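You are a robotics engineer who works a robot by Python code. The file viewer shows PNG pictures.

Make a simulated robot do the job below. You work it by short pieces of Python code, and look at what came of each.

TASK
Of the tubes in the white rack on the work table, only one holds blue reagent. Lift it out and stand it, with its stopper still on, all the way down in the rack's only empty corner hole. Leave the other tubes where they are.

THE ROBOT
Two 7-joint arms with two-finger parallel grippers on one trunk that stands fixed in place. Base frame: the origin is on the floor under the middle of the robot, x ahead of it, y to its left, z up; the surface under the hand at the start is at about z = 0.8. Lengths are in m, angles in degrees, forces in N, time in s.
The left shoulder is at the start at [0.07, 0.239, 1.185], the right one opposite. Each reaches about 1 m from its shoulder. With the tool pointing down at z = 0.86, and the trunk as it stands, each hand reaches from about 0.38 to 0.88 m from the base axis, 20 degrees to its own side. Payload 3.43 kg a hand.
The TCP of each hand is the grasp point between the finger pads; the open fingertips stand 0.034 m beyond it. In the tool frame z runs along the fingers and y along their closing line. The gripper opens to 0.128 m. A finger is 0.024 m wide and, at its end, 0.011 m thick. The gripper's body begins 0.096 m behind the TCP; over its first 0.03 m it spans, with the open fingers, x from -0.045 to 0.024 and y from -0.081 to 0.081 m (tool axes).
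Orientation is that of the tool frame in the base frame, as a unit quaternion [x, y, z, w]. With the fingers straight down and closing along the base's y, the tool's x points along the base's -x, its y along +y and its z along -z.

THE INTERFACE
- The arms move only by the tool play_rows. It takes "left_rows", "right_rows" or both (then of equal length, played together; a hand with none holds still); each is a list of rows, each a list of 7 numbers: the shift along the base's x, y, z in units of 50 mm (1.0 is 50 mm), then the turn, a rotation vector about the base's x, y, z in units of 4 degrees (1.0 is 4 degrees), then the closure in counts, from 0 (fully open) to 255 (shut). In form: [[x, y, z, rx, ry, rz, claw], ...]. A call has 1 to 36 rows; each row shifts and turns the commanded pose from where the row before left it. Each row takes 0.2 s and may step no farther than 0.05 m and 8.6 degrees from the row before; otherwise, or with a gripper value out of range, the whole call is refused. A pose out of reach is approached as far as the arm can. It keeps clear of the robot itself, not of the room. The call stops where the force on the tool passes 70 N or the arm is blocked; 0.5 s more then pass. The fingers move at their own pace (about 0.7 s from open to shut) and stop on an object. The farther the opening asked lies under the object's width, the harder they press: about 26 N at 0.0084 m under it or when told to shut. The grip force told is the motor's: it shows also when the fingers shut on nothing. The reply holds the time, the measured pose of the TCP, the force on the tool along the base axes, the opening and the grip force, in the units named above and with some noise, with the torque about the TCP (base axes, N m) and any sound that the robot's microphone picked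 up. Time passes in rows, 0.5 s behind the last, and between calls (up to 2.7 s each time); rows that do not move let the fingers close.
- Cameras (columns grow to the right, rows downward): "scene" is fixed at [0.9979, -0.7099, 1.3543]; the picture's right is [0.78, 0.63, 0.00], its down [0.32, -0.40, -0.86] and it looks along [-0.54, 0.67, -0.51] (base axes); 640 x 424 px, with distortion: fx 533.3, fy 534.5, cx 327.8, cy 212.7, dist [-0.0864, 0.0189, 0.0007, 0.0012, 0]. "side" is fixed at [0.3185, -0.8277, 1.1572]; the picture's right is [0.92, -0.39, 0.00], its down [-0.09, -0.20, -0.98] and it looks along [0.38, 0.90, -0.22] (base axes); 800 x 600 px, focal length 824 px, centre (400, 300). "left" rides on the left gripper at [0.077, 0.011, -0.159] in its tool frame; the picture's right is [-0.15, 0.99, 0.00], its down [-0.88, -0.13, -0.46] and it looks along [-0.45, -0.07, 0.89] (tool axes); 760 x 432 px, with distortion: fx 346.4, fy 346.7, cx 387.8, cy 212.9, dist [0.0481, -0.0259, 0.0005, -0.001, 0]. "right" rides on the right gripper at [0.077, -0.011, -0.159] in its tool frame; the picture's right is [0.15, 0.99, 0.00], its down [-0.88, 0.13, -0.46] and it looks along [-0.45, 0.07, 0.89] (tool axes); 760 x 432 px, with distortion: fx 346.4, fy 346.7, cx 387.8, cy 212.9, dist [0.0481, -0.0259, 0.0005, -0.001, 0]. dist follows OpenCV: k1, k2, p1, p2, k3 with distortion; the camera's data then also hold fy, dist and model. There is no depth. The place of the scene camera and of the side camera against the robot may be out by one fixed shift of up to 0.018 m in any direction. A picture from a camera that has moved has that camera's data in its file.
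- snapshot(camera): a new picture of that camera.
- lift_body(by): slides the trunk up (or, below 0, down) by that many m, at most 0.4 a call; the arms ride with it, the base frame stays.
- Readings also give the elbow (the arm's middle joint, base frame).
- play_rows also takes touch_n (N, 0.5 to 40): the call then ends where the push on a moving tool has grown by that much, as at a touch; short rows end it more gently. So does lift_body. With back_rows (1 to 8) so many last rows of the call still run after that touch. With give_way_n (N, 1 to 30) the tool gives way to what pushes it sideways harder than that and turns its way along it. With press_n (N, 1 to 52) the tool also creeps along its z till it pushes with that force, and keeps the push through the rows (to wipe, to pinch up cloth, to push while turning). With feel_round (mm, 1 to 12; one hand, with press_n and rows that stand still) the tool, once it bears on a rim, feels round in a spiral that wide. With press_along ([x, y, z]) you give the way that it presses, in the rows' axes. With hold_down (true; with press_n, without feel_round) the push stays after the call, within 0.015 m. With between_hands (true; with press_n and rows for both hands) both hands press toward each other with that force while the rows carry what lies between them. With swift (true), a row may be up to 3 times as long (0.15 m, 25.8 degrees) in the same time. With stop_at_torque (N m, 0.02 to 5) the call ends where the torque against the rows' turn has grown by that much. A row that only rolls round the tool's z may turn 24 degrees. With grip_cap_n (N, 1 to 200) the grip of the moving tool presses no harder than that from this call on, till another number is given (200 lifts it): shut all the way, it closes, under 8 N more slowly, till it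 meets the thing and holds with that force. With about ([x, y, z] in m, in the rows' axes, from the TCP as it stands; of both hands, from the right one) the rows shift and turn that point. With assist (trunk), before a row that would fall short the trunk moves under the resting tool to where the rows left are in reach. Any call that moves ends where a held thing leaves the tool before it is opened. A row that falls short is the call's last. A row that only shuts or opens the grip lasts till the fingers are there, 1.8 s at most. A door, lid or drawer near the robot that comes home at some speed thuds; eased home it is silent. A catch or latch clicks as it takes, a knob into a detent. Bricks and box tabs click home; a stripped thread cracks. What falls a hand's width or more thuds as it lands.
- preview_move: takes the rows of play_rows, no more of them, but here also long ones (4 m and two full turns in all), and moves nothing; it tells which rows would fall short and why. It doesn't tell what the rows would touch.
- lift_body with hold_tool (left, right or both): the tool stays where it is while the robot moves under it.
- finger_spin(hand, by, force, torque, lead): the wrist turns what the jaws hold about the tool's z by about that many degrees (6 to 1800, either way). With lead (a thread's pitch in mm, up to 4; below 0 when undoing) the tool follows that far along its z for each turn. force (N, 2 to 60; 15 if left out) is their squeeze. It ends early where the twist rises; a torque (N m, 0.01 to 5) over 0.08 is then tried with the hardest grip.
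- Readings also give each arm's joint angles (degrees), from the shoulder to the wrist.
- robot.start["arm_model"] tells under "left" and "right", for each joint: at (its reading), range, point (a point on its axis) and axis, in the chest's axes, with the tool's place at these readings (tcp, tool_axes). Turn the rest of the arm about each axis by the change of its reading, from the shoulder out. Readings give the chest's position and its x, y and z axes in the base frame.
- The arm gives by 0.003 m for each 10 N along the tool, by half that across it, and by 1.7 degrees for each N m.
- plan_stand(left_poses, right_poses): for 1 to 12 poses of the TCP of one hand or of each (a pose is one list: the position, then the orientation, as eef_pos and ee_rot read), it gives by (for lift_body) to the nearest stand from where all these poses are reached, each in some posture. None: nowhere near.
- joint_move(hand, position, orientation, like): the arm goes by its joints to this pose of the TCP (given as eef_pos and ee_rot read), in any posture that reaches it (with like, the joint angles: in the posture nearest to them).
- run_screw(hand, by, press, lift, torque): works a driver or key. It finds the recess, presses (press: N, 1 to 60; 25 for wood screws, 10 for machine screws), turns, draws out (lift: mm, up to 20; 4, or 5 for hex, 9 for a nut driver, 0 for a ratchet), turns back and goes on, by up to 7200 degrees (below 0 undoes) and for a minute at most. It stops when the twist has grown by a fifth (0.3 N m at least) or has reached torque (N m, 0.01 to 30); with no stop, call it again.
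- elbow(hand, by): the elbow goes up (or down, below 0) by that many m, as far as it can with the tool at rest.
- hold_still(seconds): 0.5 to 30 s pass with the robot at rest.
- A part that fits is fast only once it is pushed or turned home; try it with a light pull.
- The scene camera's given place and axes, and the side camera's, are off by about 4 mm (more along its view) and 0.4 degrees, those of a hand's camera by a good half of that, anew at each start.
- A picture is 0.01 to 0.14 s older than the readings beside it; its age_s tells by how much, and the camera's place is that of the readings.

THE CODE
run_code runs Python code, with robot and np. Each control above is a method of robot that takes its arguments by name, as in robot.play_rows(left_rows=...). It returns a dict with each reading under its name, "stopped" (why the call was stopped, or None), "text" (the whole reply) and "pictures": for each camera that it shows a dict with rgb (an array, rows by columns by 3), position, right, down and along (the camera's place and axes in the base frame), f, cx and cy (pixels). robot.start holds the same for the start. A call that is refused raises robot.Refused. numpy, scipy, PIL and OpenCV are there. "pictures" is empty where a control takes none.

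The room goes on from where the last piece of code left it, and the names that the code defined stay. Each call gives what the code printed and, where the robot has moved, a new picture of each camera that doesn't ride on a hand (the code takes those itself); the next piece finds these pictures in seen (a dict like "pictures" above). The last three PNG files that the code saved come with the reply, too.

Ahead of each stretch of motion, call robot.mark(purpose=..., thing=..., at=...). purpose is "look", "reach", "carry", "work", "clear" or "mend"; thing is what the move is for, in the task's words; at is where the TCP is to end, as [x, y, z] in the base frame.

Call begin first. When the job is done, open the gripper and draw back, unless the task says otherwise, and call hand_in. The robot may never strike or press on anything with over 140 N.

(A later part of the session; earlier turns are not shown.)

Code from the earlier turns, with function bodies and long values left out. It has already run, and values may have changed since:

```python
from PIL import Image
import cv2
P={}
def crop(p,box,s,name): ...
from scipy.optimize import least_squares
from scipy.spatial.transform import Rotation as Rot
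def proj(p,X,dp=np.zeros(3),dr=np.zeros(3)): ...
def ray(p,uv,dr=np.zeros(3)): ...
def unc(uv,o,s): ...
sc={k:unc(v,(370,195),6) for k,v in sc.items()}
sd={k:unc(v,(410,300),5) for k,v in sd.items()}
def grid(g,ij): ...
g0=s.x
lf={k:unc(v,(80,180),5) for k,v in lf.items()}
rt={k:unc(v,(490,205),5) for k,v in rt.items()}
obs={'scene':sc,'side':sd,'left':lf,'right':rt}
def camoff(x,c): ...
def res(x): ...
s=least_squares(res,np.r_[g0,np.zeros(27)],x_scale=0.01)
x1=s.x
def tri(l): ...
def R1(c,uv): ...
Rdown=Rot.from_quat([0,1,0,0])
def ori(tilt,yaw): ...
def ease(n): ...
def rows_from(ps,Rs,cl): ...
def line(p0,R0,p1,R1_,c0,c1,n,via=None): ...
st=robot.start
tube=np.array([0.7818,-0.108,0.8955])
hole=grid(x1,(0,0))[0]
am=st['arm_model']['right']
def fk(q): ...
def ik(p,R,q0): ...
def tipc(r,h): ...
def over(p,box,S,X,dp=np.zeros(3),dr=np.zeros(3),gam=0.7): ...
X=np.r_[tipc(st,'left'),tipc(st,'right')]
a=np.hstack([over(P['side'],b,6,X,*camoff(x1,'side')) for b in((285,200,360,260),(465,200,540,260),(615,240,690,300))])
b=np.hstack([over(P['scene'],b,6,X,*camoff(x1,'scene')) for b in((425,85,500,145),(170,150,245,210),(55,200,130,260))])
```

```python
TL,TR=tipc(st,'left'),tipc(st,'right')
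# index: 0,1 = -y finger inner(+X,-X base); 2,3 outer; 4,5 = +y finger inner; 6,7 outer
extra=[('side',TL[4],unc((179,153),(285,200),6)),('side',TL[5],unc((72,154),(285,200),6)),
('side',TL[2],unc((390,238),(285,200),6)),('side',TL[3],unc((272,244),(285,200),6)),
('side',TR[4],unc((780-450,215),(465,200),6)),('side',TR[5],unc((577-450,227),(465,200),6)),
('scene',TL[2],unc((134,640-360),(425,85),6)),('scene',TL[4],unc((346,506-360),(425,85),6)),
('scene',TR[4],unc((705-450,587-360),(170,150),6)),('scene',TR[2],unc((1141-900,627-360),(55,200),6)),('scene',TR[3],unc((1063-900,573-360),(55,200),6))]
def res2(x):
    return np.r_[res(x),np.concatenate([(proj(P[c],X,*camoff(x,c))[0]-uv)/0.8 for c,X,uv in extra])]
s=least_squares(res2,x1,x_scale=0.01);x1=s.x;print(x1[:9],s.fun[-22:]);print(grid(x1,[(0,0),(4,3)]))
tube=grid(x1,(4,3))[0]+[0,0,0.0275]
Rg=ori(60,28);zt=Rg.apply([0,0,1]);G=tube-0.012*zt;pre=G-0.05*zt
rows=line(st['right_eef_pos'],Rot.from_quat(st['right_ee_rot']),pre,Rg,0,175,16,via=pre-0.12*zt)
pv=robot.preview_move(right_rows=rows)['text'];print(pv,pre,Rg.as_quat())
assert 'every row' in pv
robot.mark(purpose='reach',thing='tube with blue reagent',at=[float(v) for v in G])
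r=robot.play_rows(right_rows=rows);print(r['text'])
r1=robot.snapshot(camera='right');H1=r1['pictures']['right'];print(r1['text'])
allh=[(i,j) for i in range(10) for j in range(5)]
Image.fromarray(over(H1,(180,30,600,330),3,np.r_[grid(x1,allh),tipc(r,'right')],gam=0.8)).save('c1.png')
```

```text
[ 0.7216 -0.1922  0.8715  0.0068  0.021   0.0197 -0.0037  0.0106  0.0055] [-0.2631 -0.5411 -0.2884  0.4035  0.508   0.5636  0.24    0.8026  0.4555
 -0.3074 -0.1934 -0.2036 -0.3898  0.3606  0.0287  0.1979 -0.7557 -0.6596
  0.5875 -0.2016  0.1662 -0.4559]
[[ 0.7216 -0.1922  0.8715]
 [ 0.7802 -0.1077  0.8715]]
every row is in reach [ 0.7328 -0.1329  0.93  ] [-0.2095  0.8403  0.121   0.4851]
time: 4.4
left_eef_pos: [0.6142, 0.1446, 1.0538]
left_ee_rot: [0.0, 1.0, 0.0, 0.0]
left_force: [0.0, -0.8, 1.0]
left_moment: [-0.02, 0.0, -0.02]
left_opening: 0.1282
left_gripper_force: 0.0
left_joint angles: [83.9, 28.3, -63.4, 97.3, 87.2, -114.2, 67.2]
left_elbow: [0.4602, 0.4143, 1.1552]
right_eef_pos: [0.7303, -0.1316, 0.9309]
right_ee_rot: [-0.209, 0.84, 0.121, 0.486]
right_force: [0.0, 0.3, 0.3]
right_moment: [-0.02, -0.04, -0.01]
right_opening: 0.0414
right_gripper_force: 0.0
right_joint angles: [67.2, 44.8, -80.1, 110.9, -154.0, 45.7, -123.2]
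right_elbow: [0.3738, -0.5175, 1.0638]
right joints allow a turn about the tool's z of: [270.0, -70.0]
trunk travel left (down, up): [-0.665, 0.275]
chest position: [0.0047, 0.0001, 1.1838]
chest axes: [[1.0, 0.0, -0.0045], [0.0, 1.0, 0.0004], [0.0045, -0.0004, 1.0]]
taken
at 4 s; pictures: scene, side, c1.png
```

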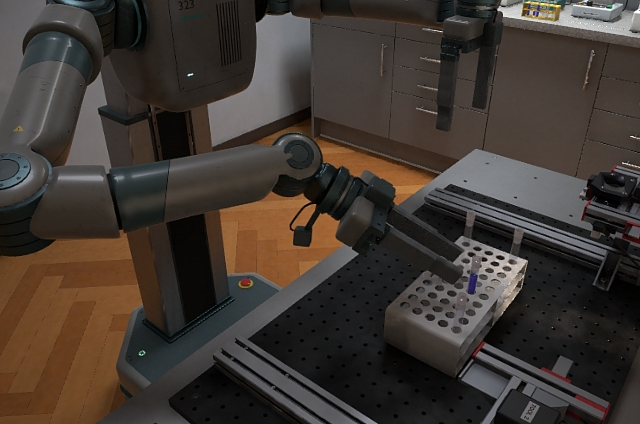

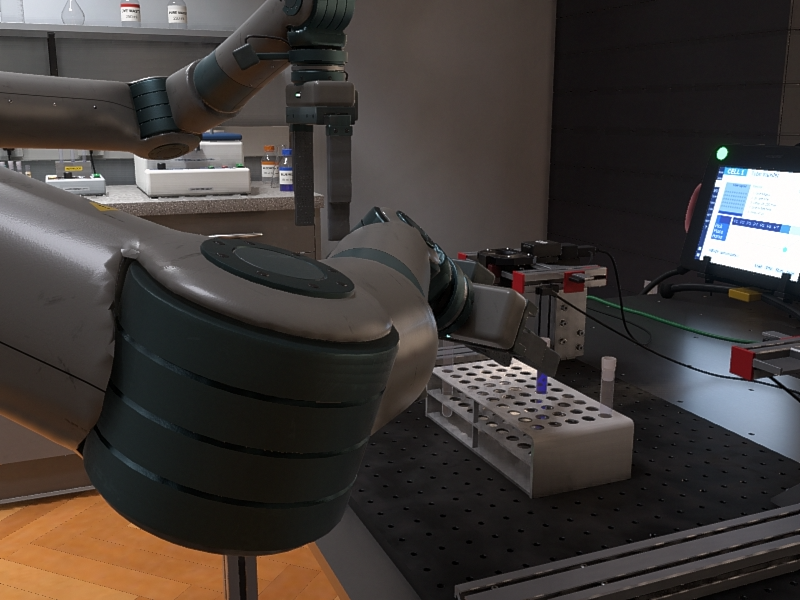

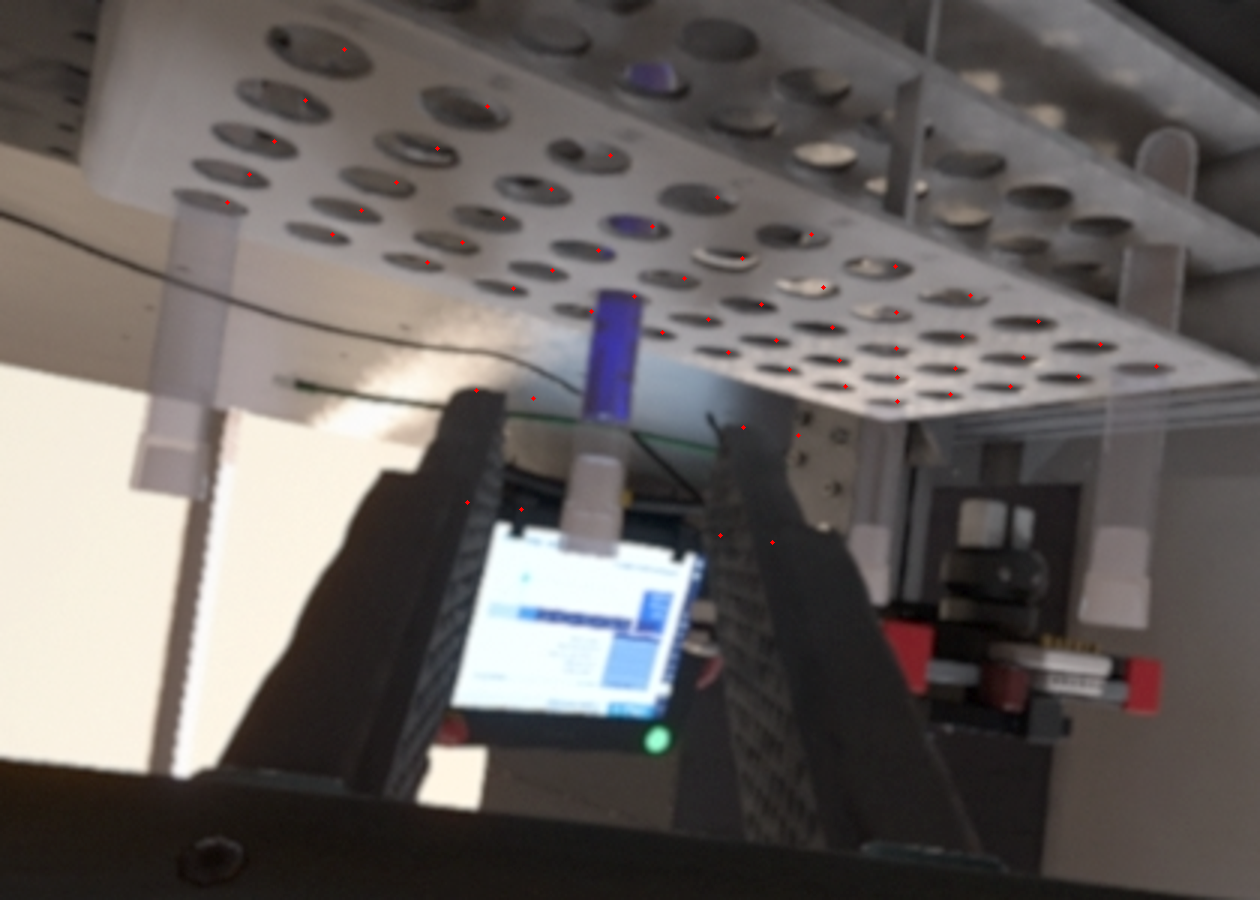

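```python
h1={(0,0):(319,50),(0,1):(283,101),(0,2):(254,141),(0,3):(230,174),(0,4):(210,202),(1,0):(465,107),(1,1):(417,149),(1,2):(377,182),(1,3):(345,210),(1,4):(317,234),(2,0):(589,156),(2,1):(532,190),(2,2):(486,218),(2,3):(447,242),(2,4):(413,262),(3,0):(698,199),(3,1):(635,227),(3,2):(582,251),(3,3):(538,270),(3,4):(501,288),(4,0):(793,236),(4,1):(726,259),(4,2):(669,279),(5,0):(878,268),(6,0):(954,297),(7,0):(1024,323),(8,0):(1085,347),(9,0):(1141,369),(9,1):(1064,378),(9,2):(996,387),(9,3):(937,395)}
h1={k:unc(v,(180,30),3) for k,v in h1.items()}
rA=r
print({k:v for k,v in H1.items() if k!='rgb'}); print(Rg.inv().apply(H1['position']-np.array(r['right_eef_pos'])),Rdown.inv().apply(P['right']['position']-np.array(st['right_eef_pos'])))
def hoff(x,R=Rg):
    dp,dr=camoff(x,'right');Q=R*Rdown.inv();return Q.apply(dp),Q.apply(dr)
T1=tipc(rA,'right')
def res3(x):
    o=hoff(x)
    return np.r_[res2(x),(proj(H1,grid(x,list(h1)),*o)-np.array(list(h1.values()))).ravel()/0.35,
      (proj(H1,T1[[1,5]],*o).mean(0)-unc((512.5,408),(180,30),3))/0.6]
s=least_squares(res3,x1,x_scale=0.01);x2=s.x;print(x2[:9],np.std(s.fun),s.fun[-2:]);print(x2[9:].reshape(4,6));print(grid(x2,[(0,0),(4,3)]))
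print(np.sqrt(np.diag(np.linalg.inv(s.jac.T@s.jac)))[:9])
b=grid(x2,(4,3))[0]
print('tube in tool',Rot.from_quat(rA['right_ee_rot']).inv().apply(b+[0,0,0.0275]-np.array(rA['right_eef_pos'])))
yt=Rg.apply([0,1,0])
X=np.array([b+[0,0,h]+yt*w for h in (0,0.0275,0.046,0.0586) for w in (-0.006,0,0.006)])
Image.fromarray(over(H1,(320,110,450,230),8,np.r_[X,T1],*hoff(x2),gam=0.8)).save('c1.png')
```

```text
{'position': array([ 0.5799, -0.2262,  0.9408]), 'right': array([-0.5289,  0.8394, -0.1254]), 'down': array([-0.023 ,  0.1335,  0.9907]), 'along': array([ 0.8484,  0.5269, -0.0513]), 'f': 346.4, 'cx': 387.8, 'cy': 212.9, 'fy': 346.7, 'dist': array([ 0.0481, -0.0259,  0.0005, -0.001 ,  0.    ]), 'model': 'radial', 'age_s': 0.048}
[ 0.08   -0.0129 -0.1584] [ 0.0767 -0.0122 -0.1593]
[ 0.7212 -0.1767  0.8673  0.013   0.0212  0.0198  0.0022  0.0181  0.0093] 2.04288211922559 [17.0404  4.6876]
[[-0.0074  0.001   0.0048 -0.0034 -0.0189  0.0059]
 [ 0.0076  0.001  -0.0038 -0.0004  0.0144  0.0134]
 [-0.0022  0.0148  0.0013  0.001   0.0029  0.0085]
 [-0.0016  0.0162 -0.0067  0.0071 -0.0025  0.0062]]
[[ 0.7212 -0.1767  0.8673]
 [ 0.7796 -0.0909  0.8673]]
[0.0003 0.0003 0.0003 0.0009 0.     0.     0.0022 0.0022 0.0022]
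tube in tool [0.0001 0.0128 0.0722]
at 4 s; pictures: c1.png
```

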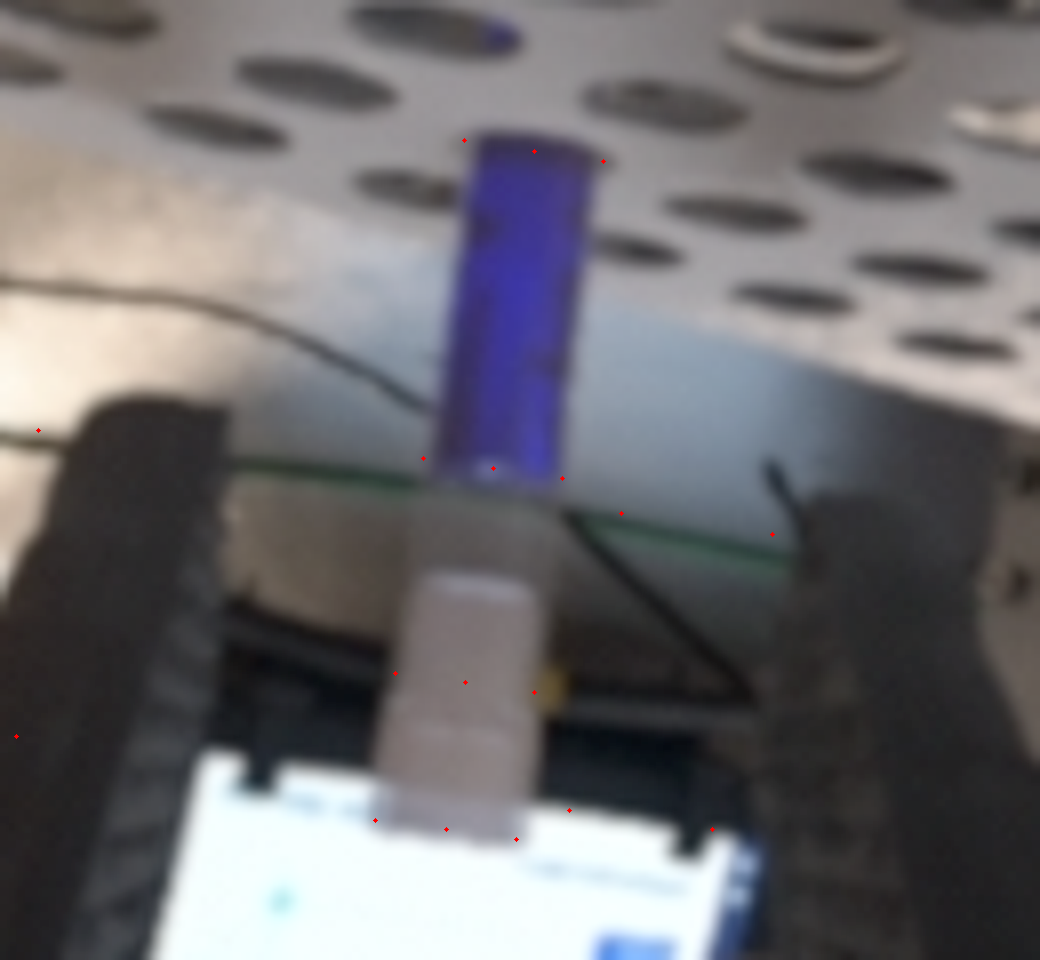

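```python
print({k:v for k,v in r1.items() if k!='pictures'})
def camR(p): return Rot.from_matrix(np.array([p['right'],p['down'],p['along']]).T)
for k in range(3):
    rr=robot.snapshot(camera='right');p=rr['pictures']['right'];print(p['position'],p['along'],rr.get('right_eef_pos'))
R0=Rot.from_quat(st['right_ee_rot'])
print((R0.inv()*camR(P['right'])).as_matrix().T)
print((Rot.from_quat(rA['right_ee_rot']).inv()*camR(H1)).as_matrix().T)
print(Rdown.inv().apply(P['left']['position']-np.array(st['left_eef_pos'])))
print(robot.snapshot(camera='left')['pictures']['left']['position'])
```

```text
{'stopped': None, 'text': 'taken', 'taken': ''}
[ 0.5799 -0.2262  0.9408] [ 0.8484  0.5269 -0.0513] None
[ 0.5799 -0.2262  0.9408] [ 0.8484  0.5269 -0.0513] None
[ 0.5799 -0.2262  0.9408] [ 0.8484  0.5269 -0.0513] None
[[ 0.1466  0.9892  0.0005]
 [-0.8792  0.1305 -0.4581]
 [-0.4533  0.0667  0.8889]]
[[ 0.1456  0.9893 -0.0014]
 [-0.88    0.1289 -0.4572]
 [-0.4521  0.0678  0.8894]]
[ 0.0777  0.0123 -0.1592]
[0.5376 0.1568 1.2117]
at 4 s; pictures: none, as the robot has not moved
```

```python
Rtc=R0.inv()*camR(P['right']);ptc=np.array([0.077,-0.011,-0.159])
def tcp_of(p):
    R=camR(p)*Rtc.inv();return p['position']-R.apply(ptc),R
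def fake(p,o):
    t,R=tcp_of(p);return {'right_eef_pos':t,'right_ee_rot':R.as_quat(),'right_opening':o}
T1=tipc(fake(H1,0.0414),'right');T0=tipc(fake(P['right'],0.128),'right')
def res3(x):
    o=hoff(x)
    return np.r_[res2(x),(proj(H1,grid(x,list(h1)),*o)-np.array(list(h1.values()))).ravel()/0.35,
      (proj(H1,T1[[1,5]],*o).mean(0)-unc(((232+805)/2,(407+490)/2),(320,110),8))/0.6]
s=least_squares(res3,x1,x_scale=0.01);x2=s.x;print(x2[:9],np.std(s.fun),s.fun[-2:]);print(x2[9:].reshape(4,6));print(grid(x2,[(0,0),(4,3)]))
b=grid(x2,(4,3))[0];t1,Rr=tcp_of(H1);print(t1,np.degrees((Rr*Rg.inv()).as_rotvec()))
print('tube in tool',Rr.inv().apply(b+[0,0,0.0275]-t1))
X=np.array([b+[0,0,h]+yt*w for h in (0,0.0275,0.046,0.0586) for w in (-0.006,0,0.006)])
Image.fromarray(over(H1,(320,110,450,230),8,np.r_[X,T1],*hoff(x2),gam=0.8)).save('c1.png')
Image.fromarray(over(P['right'],(220,120,540,250),4,T0,*camoff(x2,'right'),gam=0.7)).save('c2.png')
Image.fromarray(np.hstack([over(seen['scene'],(420,230,500,310),8,np.r_[T1,X],*camoff(x2,'scene')),over(seen['side'],(500,325,580,405),8,np.r_[T1,X],*camoff(x2,'side'))])).save('c3.png')
```

```text
[ 0.7212 -0.1925  0.8705  0.0059  0.021   0.0197 -0.0041  0.0102  0.0054] 0.5639437396493041 [-0.174  -3.0333]
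[[-0.0007  0.0032 -0.0003 -0.006  -0.0009 -0.0016]
 [ 0.0003 -0.0021  0.0009 -0.0043  0.0012  0.0003]
 [ 0.0012 -0.0015 -0.0001 -0.0023 -0.0006 -0.0001]
 [-0.002   0.003  -0.0005  0.0001 -0.0015  0.0016]]
[[ 0.7212 -0.1925  0.8705]
 [ 0.7798 -0.108   0.8705]]
[ 0.7303 -0.1337  0.9281] [0.1068 0.0258 0.0063]
tube in tool [-0.0018 -0.0006  0.0634]
at 4 s; pictures: c1.png, c2.png, c3.png
```

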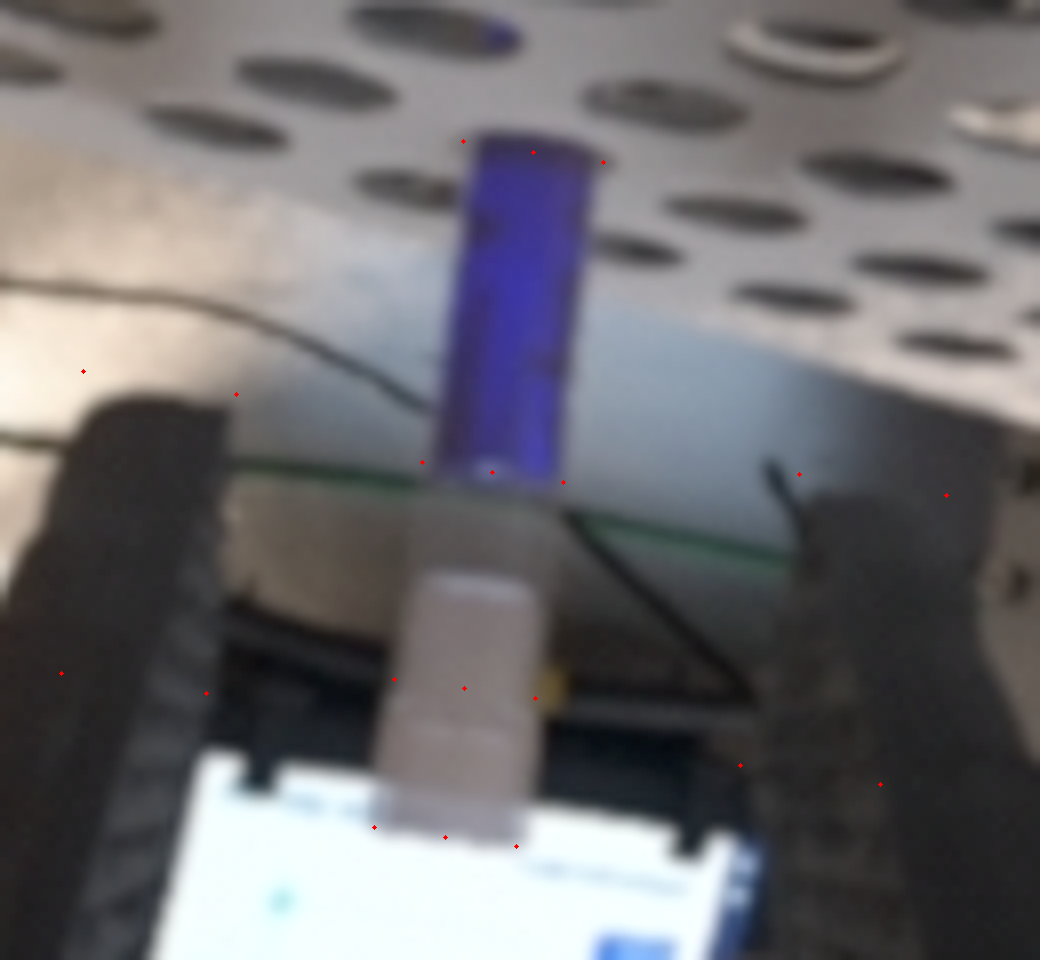

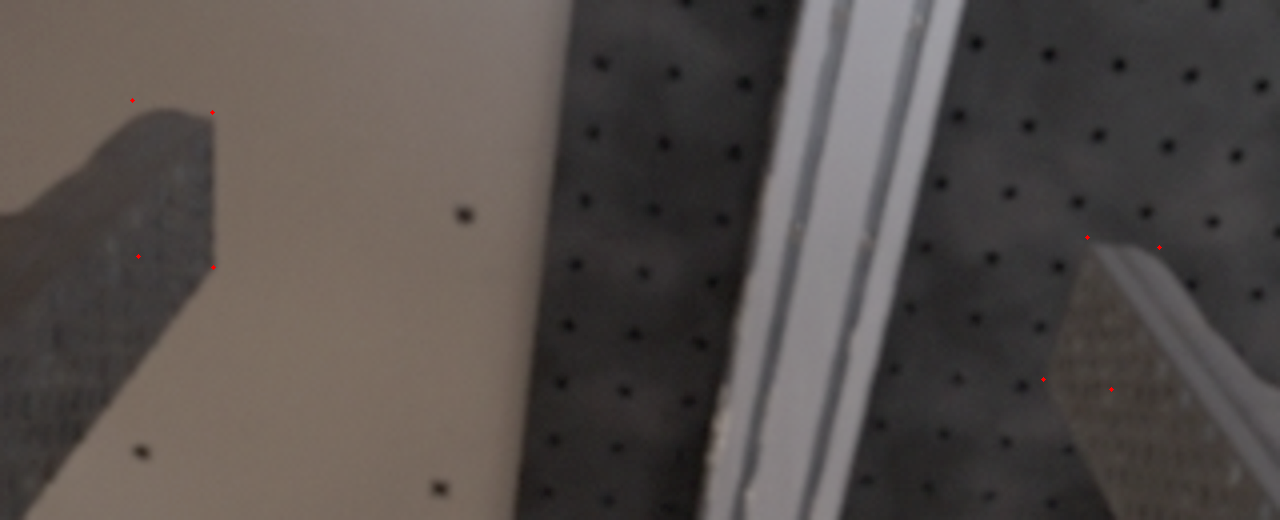

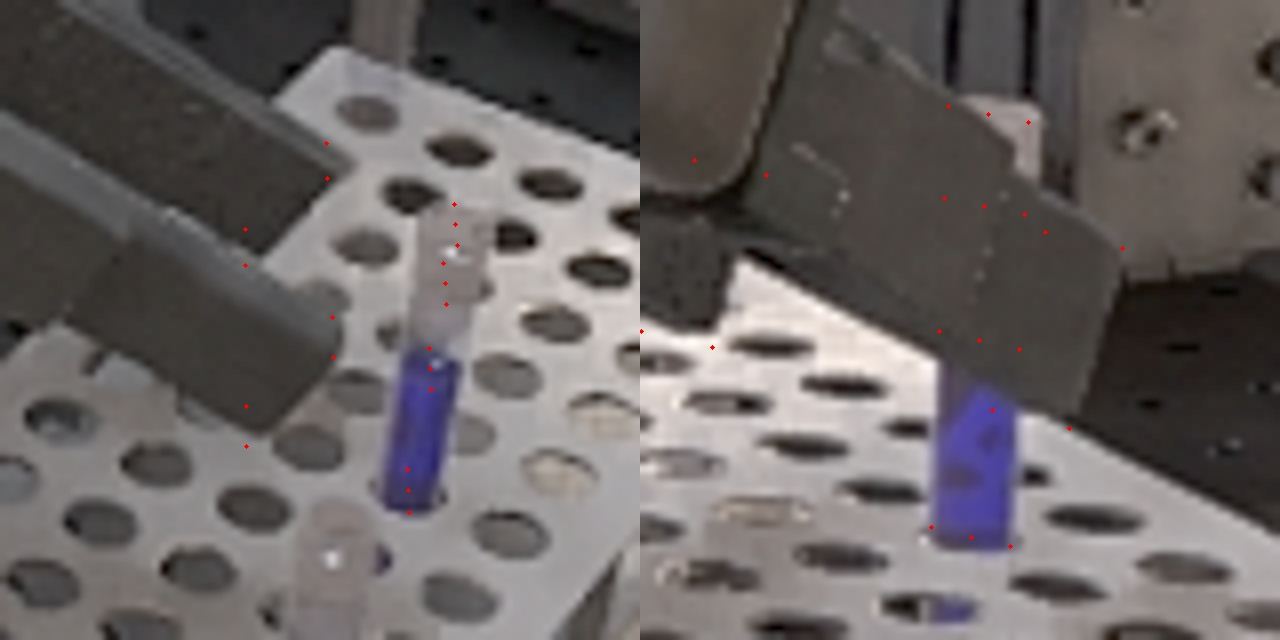

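```python
d=Rg.apply([-0.0005,-0.0003,0.0505])
robot.mark(purpose='reach',thing='tube with blue reagent',at=[float(v) for v in pre+d])
r=robot.play_rows(right_rows=line(np.zeros(3),Rg,d,Rg,175,200,6));print(r['text'])
H2=robot.snapshot(camera='right')['pictures']['right'];print(tcp_of(H2)[0],pre+d)
T2=tipc(fake(H2,r['right_opening']),'right')
Image.fromarray(over(H2,(320,110,460,250),7,np.r_[X,T2],*hoff(x2),gam=0.8)).save('c1.png')
S2={c:robot.snapshot(camera=c)['pictures'][c] for c in('scene','side')}
Image.fromarray(np.hstack([over(S2['scene'],(430,235,510,315),8,np.r_[T2,X],*camoff(x2,'scene')),over(S2['side'],(505,330,585,410),8,np.r_[T2,X],*camoff(x2,'side'))])).save('c3.png')
```

```text
time: 6.2
left_eef_pos: [0.6141, 0.1447, 1.0539]
left_ee_rot: [0.0, 1.0, 0.0, 0.0]
left_force: [0.5, 0.4, 0.4]
left_moment: [0.0, 0.0, 0.0]
left_opening: 0.1282
left_gripper_force: 0.0
left_joint angles: [83.9, 28.3, -63.4, 97.4, 87.2, -114.2, 67.2]
left_elbow: [0.4602, 0.4143, 1.1552]
right_eef_pos: [0.7701, -0.1127, 0.9072]
right_ee_rot: [-0.209, 0.84, 0.125, 0.485]
right_force: [0.0, 0.3, 0.4]
right_moment: [0.0, -0.01, 0.01]
right_opening: 0.0271
right_gripper_force: 0.1
right_joint angles: [67.0, 39.5, -80.9, 101.6, -153.5, 41.6, -125.2]
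right_elbow: [0.3965, -0.4865, 1.0532]
right joints allow a turn about the tool's z of: [260.0, -70.0]
trunk travel left (down, up): [-0.665, 0.275]
chest position: [0.0048, 0.0002, 1.1838]
chest axes: [[1.0, 0.0, -0.0046], [0.0, 1.0, 0.0003], [0.0046, -0.0003, 1.0]]
[ 0.7704 -0.1134  0.9063] [ 0.7718 -0.1126  0.9052]
at 6 s; pictures: scene, side, c1.png, c3.png
```

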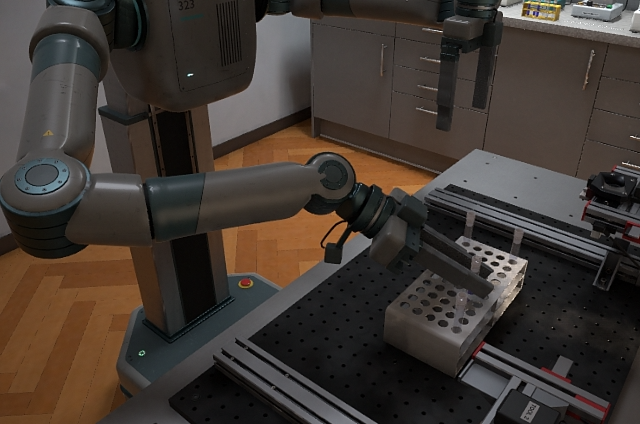

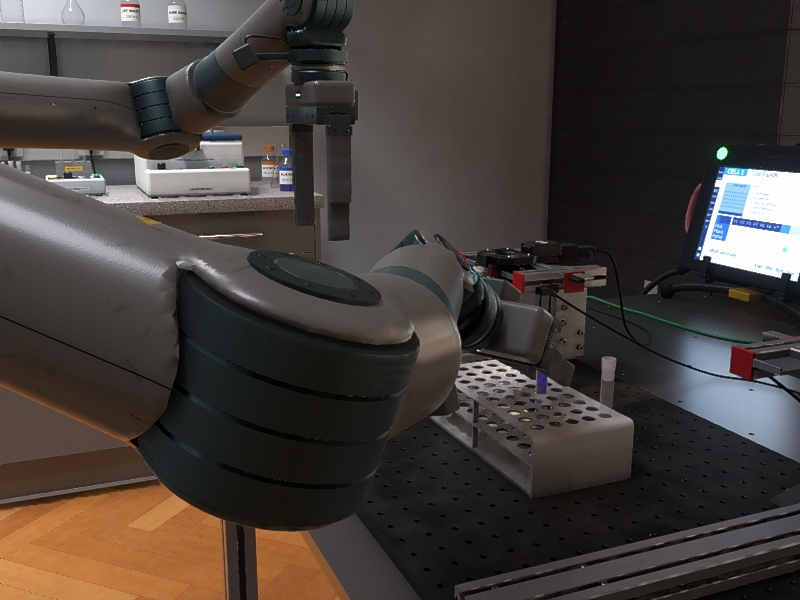

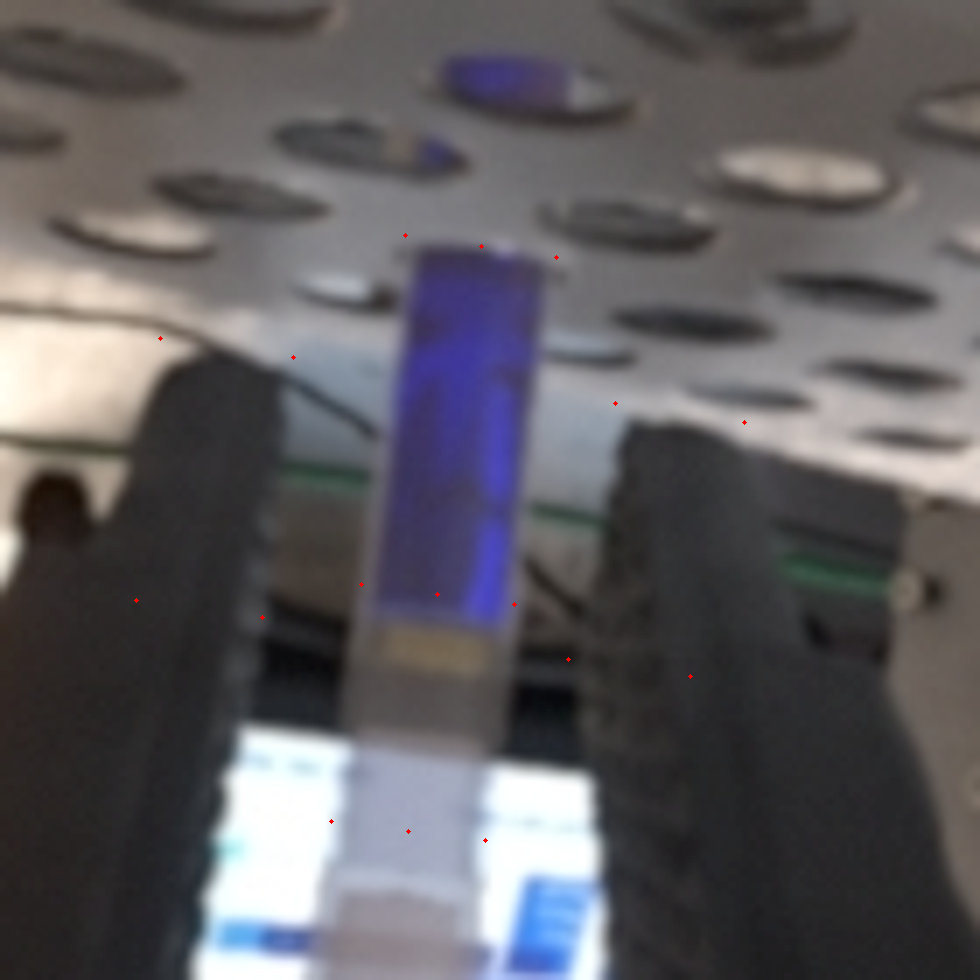

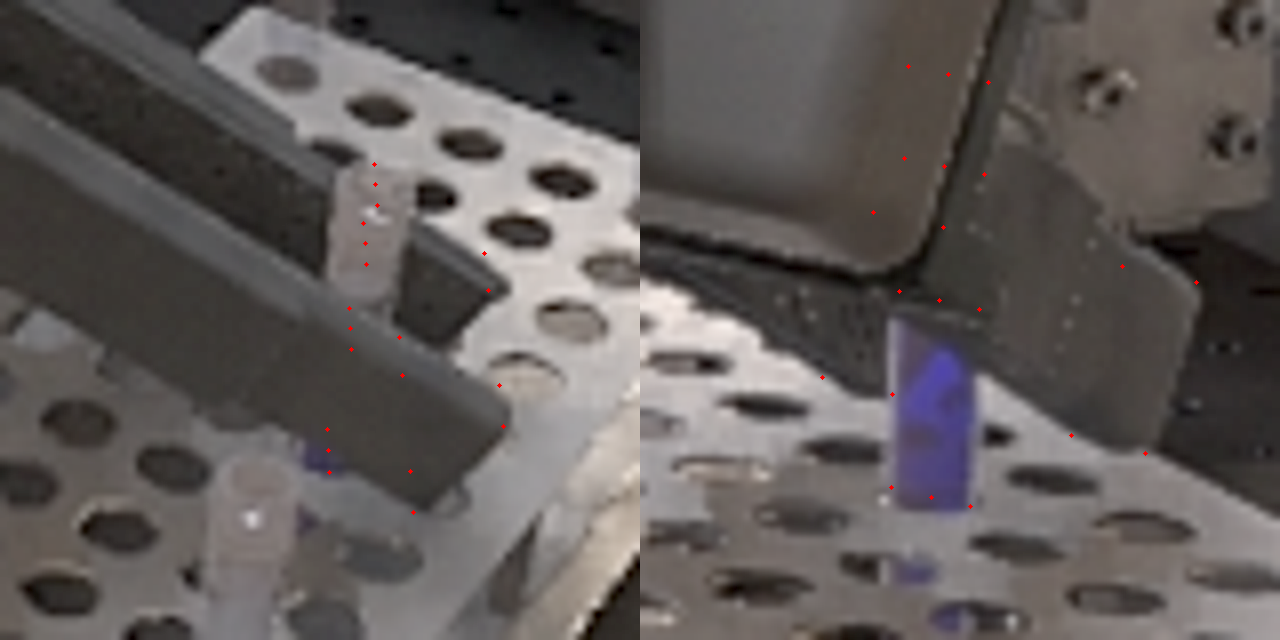

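```python
Gc=pre+d
r=robot.play_rows(right_rows=[[0,0,0,0,0,0,255]],grip_cap_n=15);print(r['text'])
H3=robot.snapshot(camera='right')['pictures']['right'];print(tcp_of(H3)[0])
T3=tipc(fake(H3,r['right_opening']),'right')
Image.fromarray(over(H3,(300,110,480,290),5,np.r_[X,T3],*hoff(x2),gam=0.8)).save('c1.png')
S3={c:robot.snapshot(camera=c)['pictures'][c] for c in('scene','side')}
Image.fromarray(np.hstack([over(S3['scene'],(430,235,510,315),8,np.r_[T3,X],*camoff(x2,'scene')),over(S3['side'],(505,330,585,410),8,np.r_[T3,X],*camoff(x2,'side'))])).save('c3.png')
```

```text
time: 7.4
left_eef_pos: [0.6143, 0.1448, 1.0538]
left_ee_rot: [0.0, 1.0, 0.0, 0.0]
left_force: [0.2, 0.8, -0.3]
left_mean force: [-0.31, 0.23, 0.2]
left_moment: [-0.04, -0.01, -0.01]
left_opening: 0.1282
left_gripper_force: 0.1
left_joint angles: [83.9, 28.3, -63.4, 97.3, 87.2, -114.2, 67.2]
left_elbow: [0.4602, 0.4143, 1.1552]
right_eef_pos: [0.7697, -0.1124, 0.907]
right_ee_rot: [-0.211, 0.84, 0.121, 0.485]
right_force: [0.1, 0.4, -0.2]
right_mean force: [0.15, 0.1, 0.08]
right_moment: [0.0, -0.02, -0.01]
right_opening: 0.0115
right_gripper_force: 13.6
right_joint angles: [67.0, 39.4, -80.9, 101.7, -153.8, 41.9, -125.2]
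right_elbow: [0.3921, -0.4874, 1.0502]
right joints allow a turn about the tool's z of: [260.0, -70.0]
trunk travel left (down, up): [-0.665, 0.275]
chest position: [0.0049, 0.0003, 1.1838]
chest axes: [[1.0, 0.0, -0.0046], [0.0, 1.0, 0.0003], [0.0046, -0.0003, 1.0]]
[ 0.77   -0.1131  0.9061]
at 7 s; pictures: scene, side, c1.png, c3.png
```

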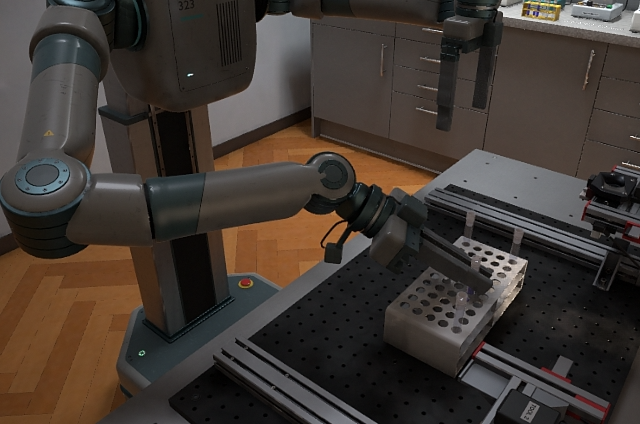

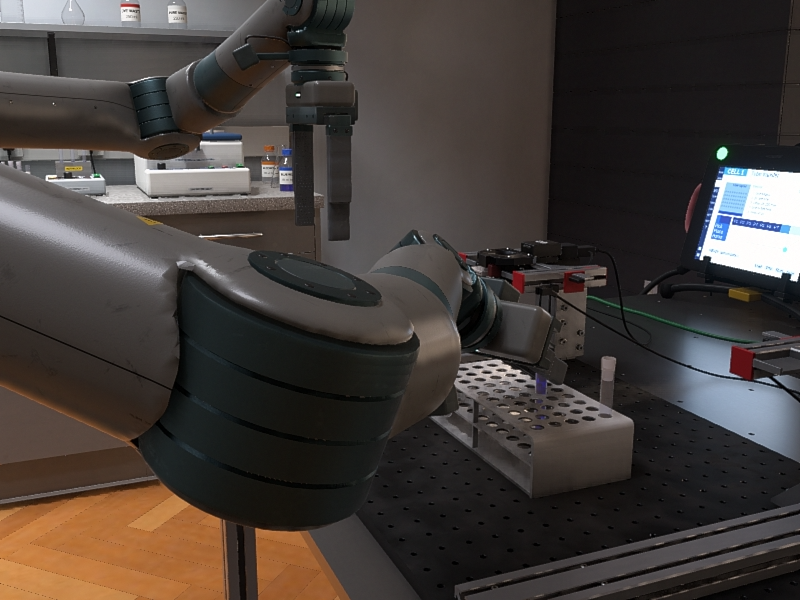

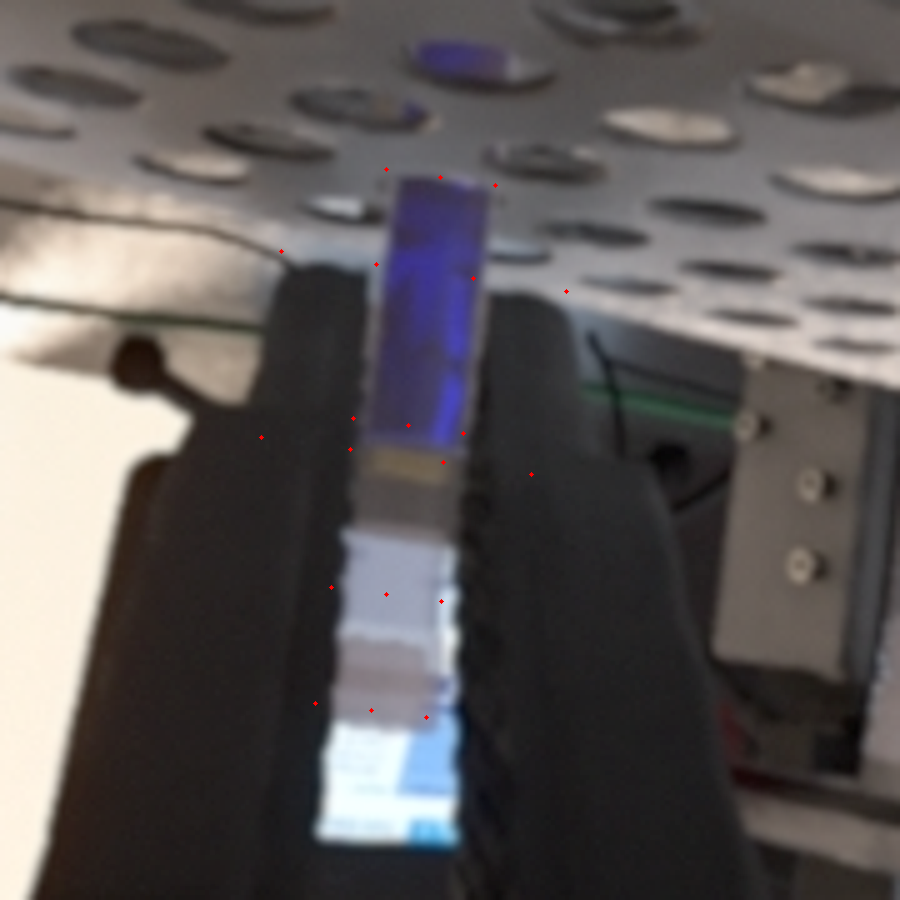

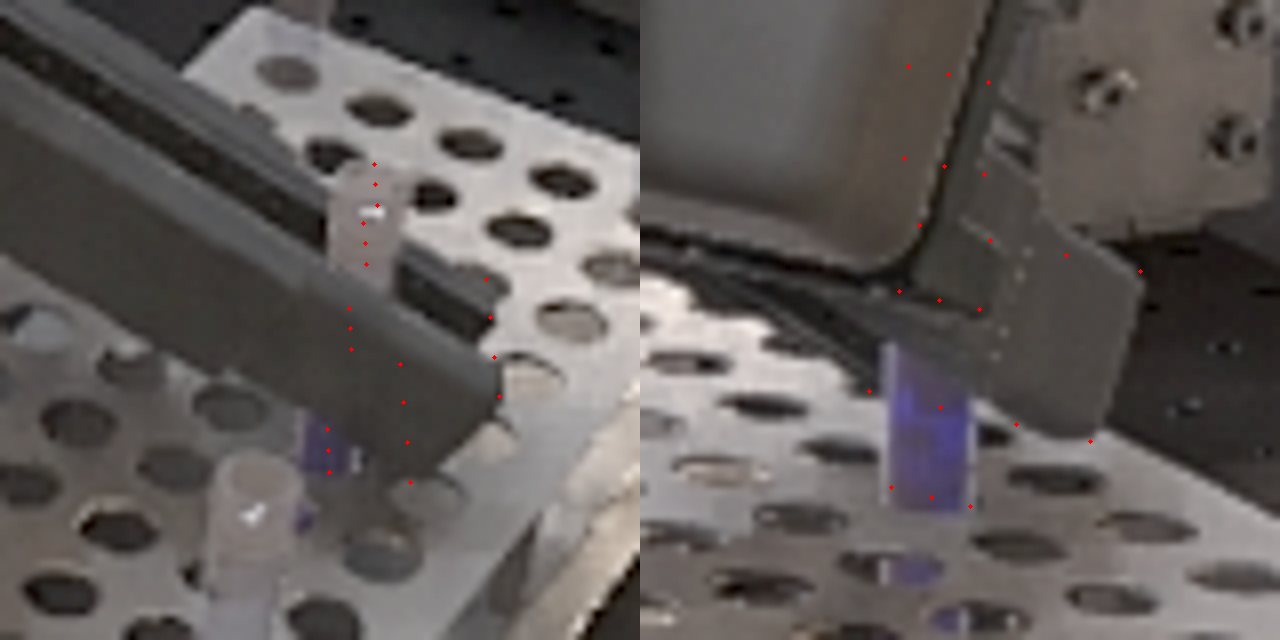

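```python
dh=grid(x2,(0,0))[0]-grid(x2,(4,3))[0]
robot.mark(purpose='carry',thing='tube with blue reagent',at=[float(v) for v in Gc+dh])
r=robot.play_rows(right_rows=line(np.zeros(3),Rg,[0,0,0.074],Rg,255,255,11));print(r['text'])
def shots():
    return {c:robot.snapshot(camera=c)['pictures'][c] for c in('scene','side','right')}
S4=shots();print(tcp_of(S4['right'])[0])
Image.fromarray(over(S4['right'],(200,0,600,290),3,grid(x2,allh),*hoff(x2),gam=0.8)).save('c1.png')
Image.fromarray(np.hstack([over(S4['scene'],(390,200,530,335),5,grid(x2,allh),*camoff(x2,'scene')),over(S4['side'],(490,300,630,435),5,grid(x2,allh),*camoff(x2,'side'))])).save('c3.png')
```

```text
time: 10.1
left_eef_pos: [0.6142, 0.1447, 1.0538]
left_ee_rot: [0.0, 1.0, 0.0, 0.0]
left_force: [0.6, 0.5, 0.1]
left_moment: [0.0, 0.0, -0.03]
left_opening: 0.1282
left_gripper_force: 0.1
left_joint angles: [83.9, 28.3, -63.4, 97.4, 87.2, -114.2, 67.2]
left_elbow: [0.4602, 0.4143, 1.1552]
right_eef_pos: [0.7697, -0.1109, 0.9812]
right_ee_rot: [-0.211, 0.84, 0.121, 0.485]
right_force: [-0.5, 0.4, 0.4]
right_moment: [0.0, -0.01, 0.0]
right_opening: 0.0115
right_gripper_force: 13.8
right_joint angles: [74.4, 40.6, -80.5, 105.2, -145.3, 46.6, -127.5]
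right_elbow: [0.4057, -0.4933, 1.0923]
right joints allow a turn about the tool's z of: [360.0, -90.0]
trunk travel left (down, up): [-0.665, 0.275]
chest position: [0.0049, 0.0002, 1.1838]
chest axes: [[1.0, 0.0, -0.0046], [0.0, 1.0, 0.0003], [0.0046, -0.0003, 1.0]]
[ 0.7685 -0.1122  0.9799]
at 10 s; pictures: scene, side, c1.png, c3.png
```

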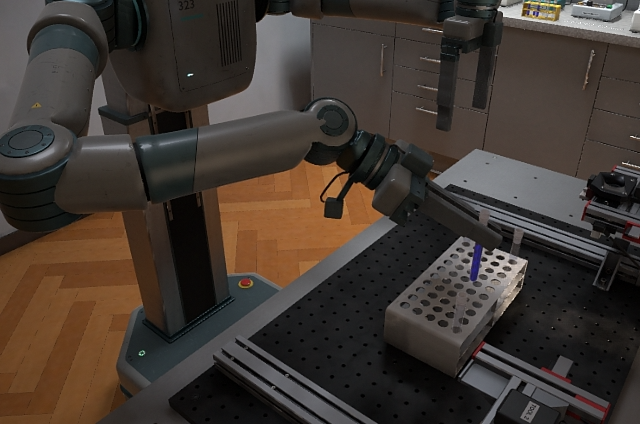

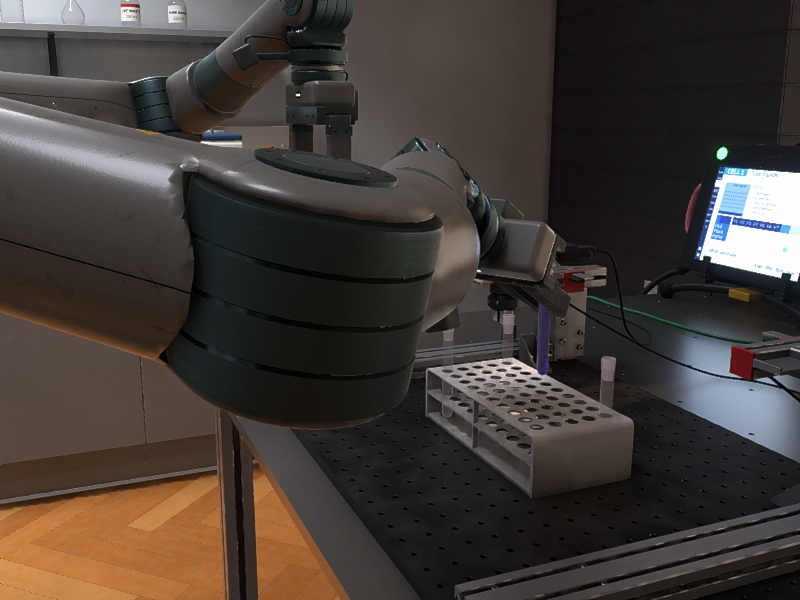

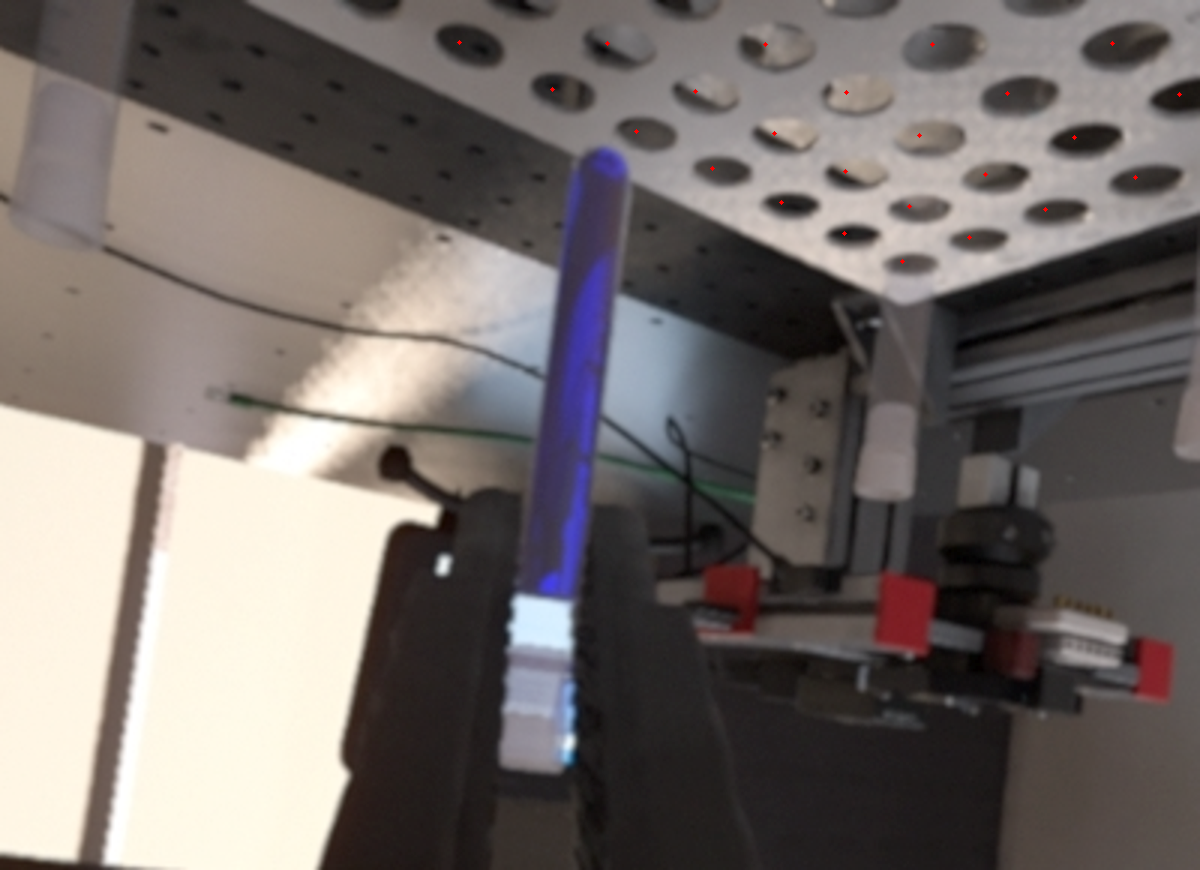

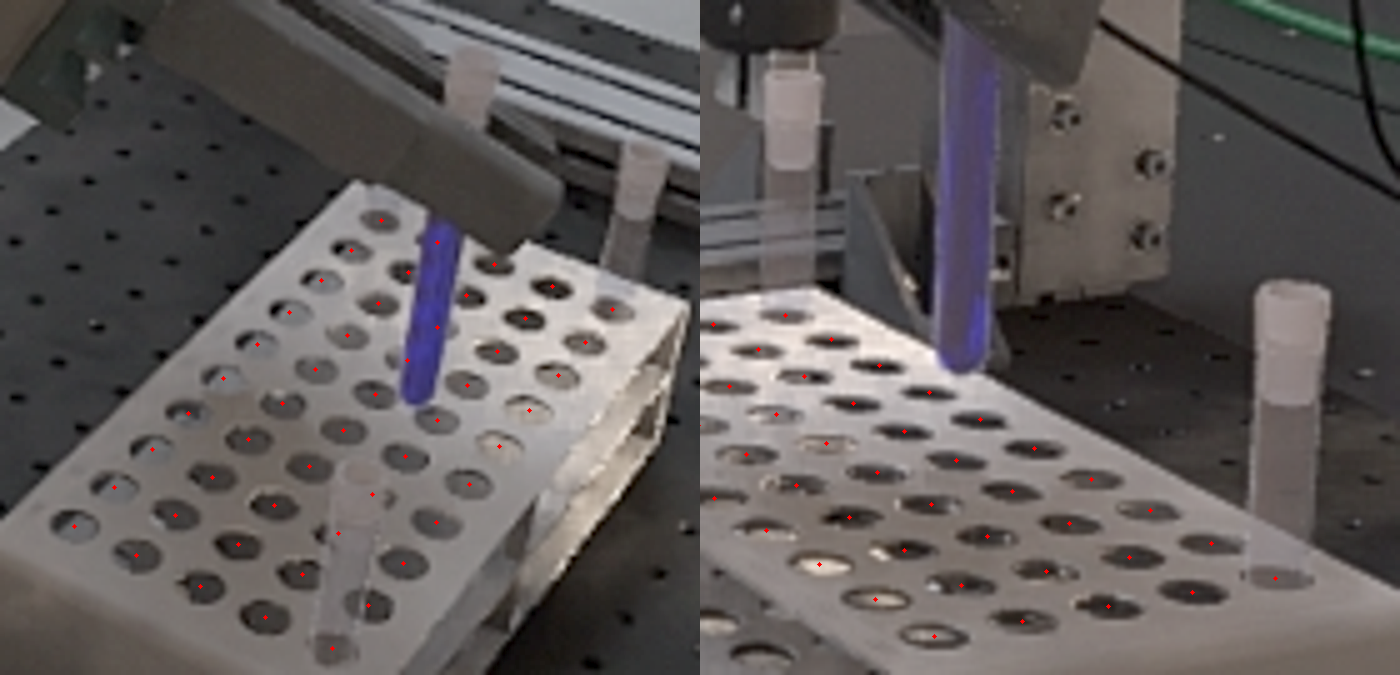

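```python
def centre_line(p,c,xy,z0,z1,w=9):
    im=p['rgb'].astype(float);bl=np.clip(im[...,2]-0.5*(im[...,0]+im[...,1])-4,0,14)
    a,b=proj(p,[[*xy,z1],[*xy,z0]],*camoff(x2,c));pts=[]
    for v in range(int(a[1])+1,int(b[1])):
        u=int(round(a[0]+(b[0]-a[0])*(v-a[1])/(b[1]-a[1])));us=np.arange(u-w,u+w+1);ww=bl[v,us]
        if ww.sum()>20: pts.append(((us*ww).sum()/ww.sum(),v))
    pts=np.array(pts);k=np.polyfit(pts[:,1],pts[:,0],1)
    dp,dr=camoff(x2,c);d=ray(p,[(np.polyval(k,v),v) for v in (pts[0,1],pts[-1,1])],dr)
    n=np.cross(*d);return n/np.linalg.norm(n),p['position']+dp,np.std(pts[:,0]-np.polyval(k,pts[:,1]))
def axis(S,xy,z0,z1,zs):
    L=[centre_line(S[c],c,xy,z0,z1,w) for c,w in(('scene',7),('side',10))];out=[]
    for z in zs: out.append(np.linalg.solve([l[0][:2] for l in L],[l[0]@l[1]-l[0][2]*z for l in L]))
    return np.array(out),[l[2] for l in L]
A,e=axis(S4,b[:2],0.897,0.945,[0.89,0.945]);print((A-b[:2])*1000,e)
def R2(S,c,uv):
    dp,dr=camoff(x2,c);return S[c]['position']+dp,ray(S[c],uv,dr)[0]
print(tri([R2(S4,'scene',unc((417,388),(390,200),5)),R2(S4,'side',unc((962-700,348),(490,300),5))]),b)
def edges(p,c,xy,zs,rad=0.006):
    v=np.r_[xy,0]-np.r_[p['position'][:2],0];v=np.cross(v,[0,0,1]);v/=np.linalg.norm(v)
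    return np.array([np.r_[xy,z]+v*w for z in zs for w in(-rad,0,rad)])
zs=[0.8935,0.91,0.93,0.95,0.995,1.003]
Image.fromarray(np.hstack([over(S4['scene'],(455,200,505,300),10,edges(S4['scene'],'scene',b[:2],zs),*camoff(x2,'scene')),over(S4['side'],(520,295,570,395),10,edges(S4['side'],'side',b[:2],zs),*camoff(x2,'side'))])).save('c3.png')
```

```text
[[ 0.1102  0.1707]
 [-0.5034  0.4675]] [np.float64(0.10363797075477531), np.float64(0.3400870676823546)]
(array([ 0.7799, -0.1083,  0.8955]), [np.float64(0.0002), np.float64(0.0002)]) [ 0.7798 -0.108   0.8705]
at 10 s; pictures: c3.png
```

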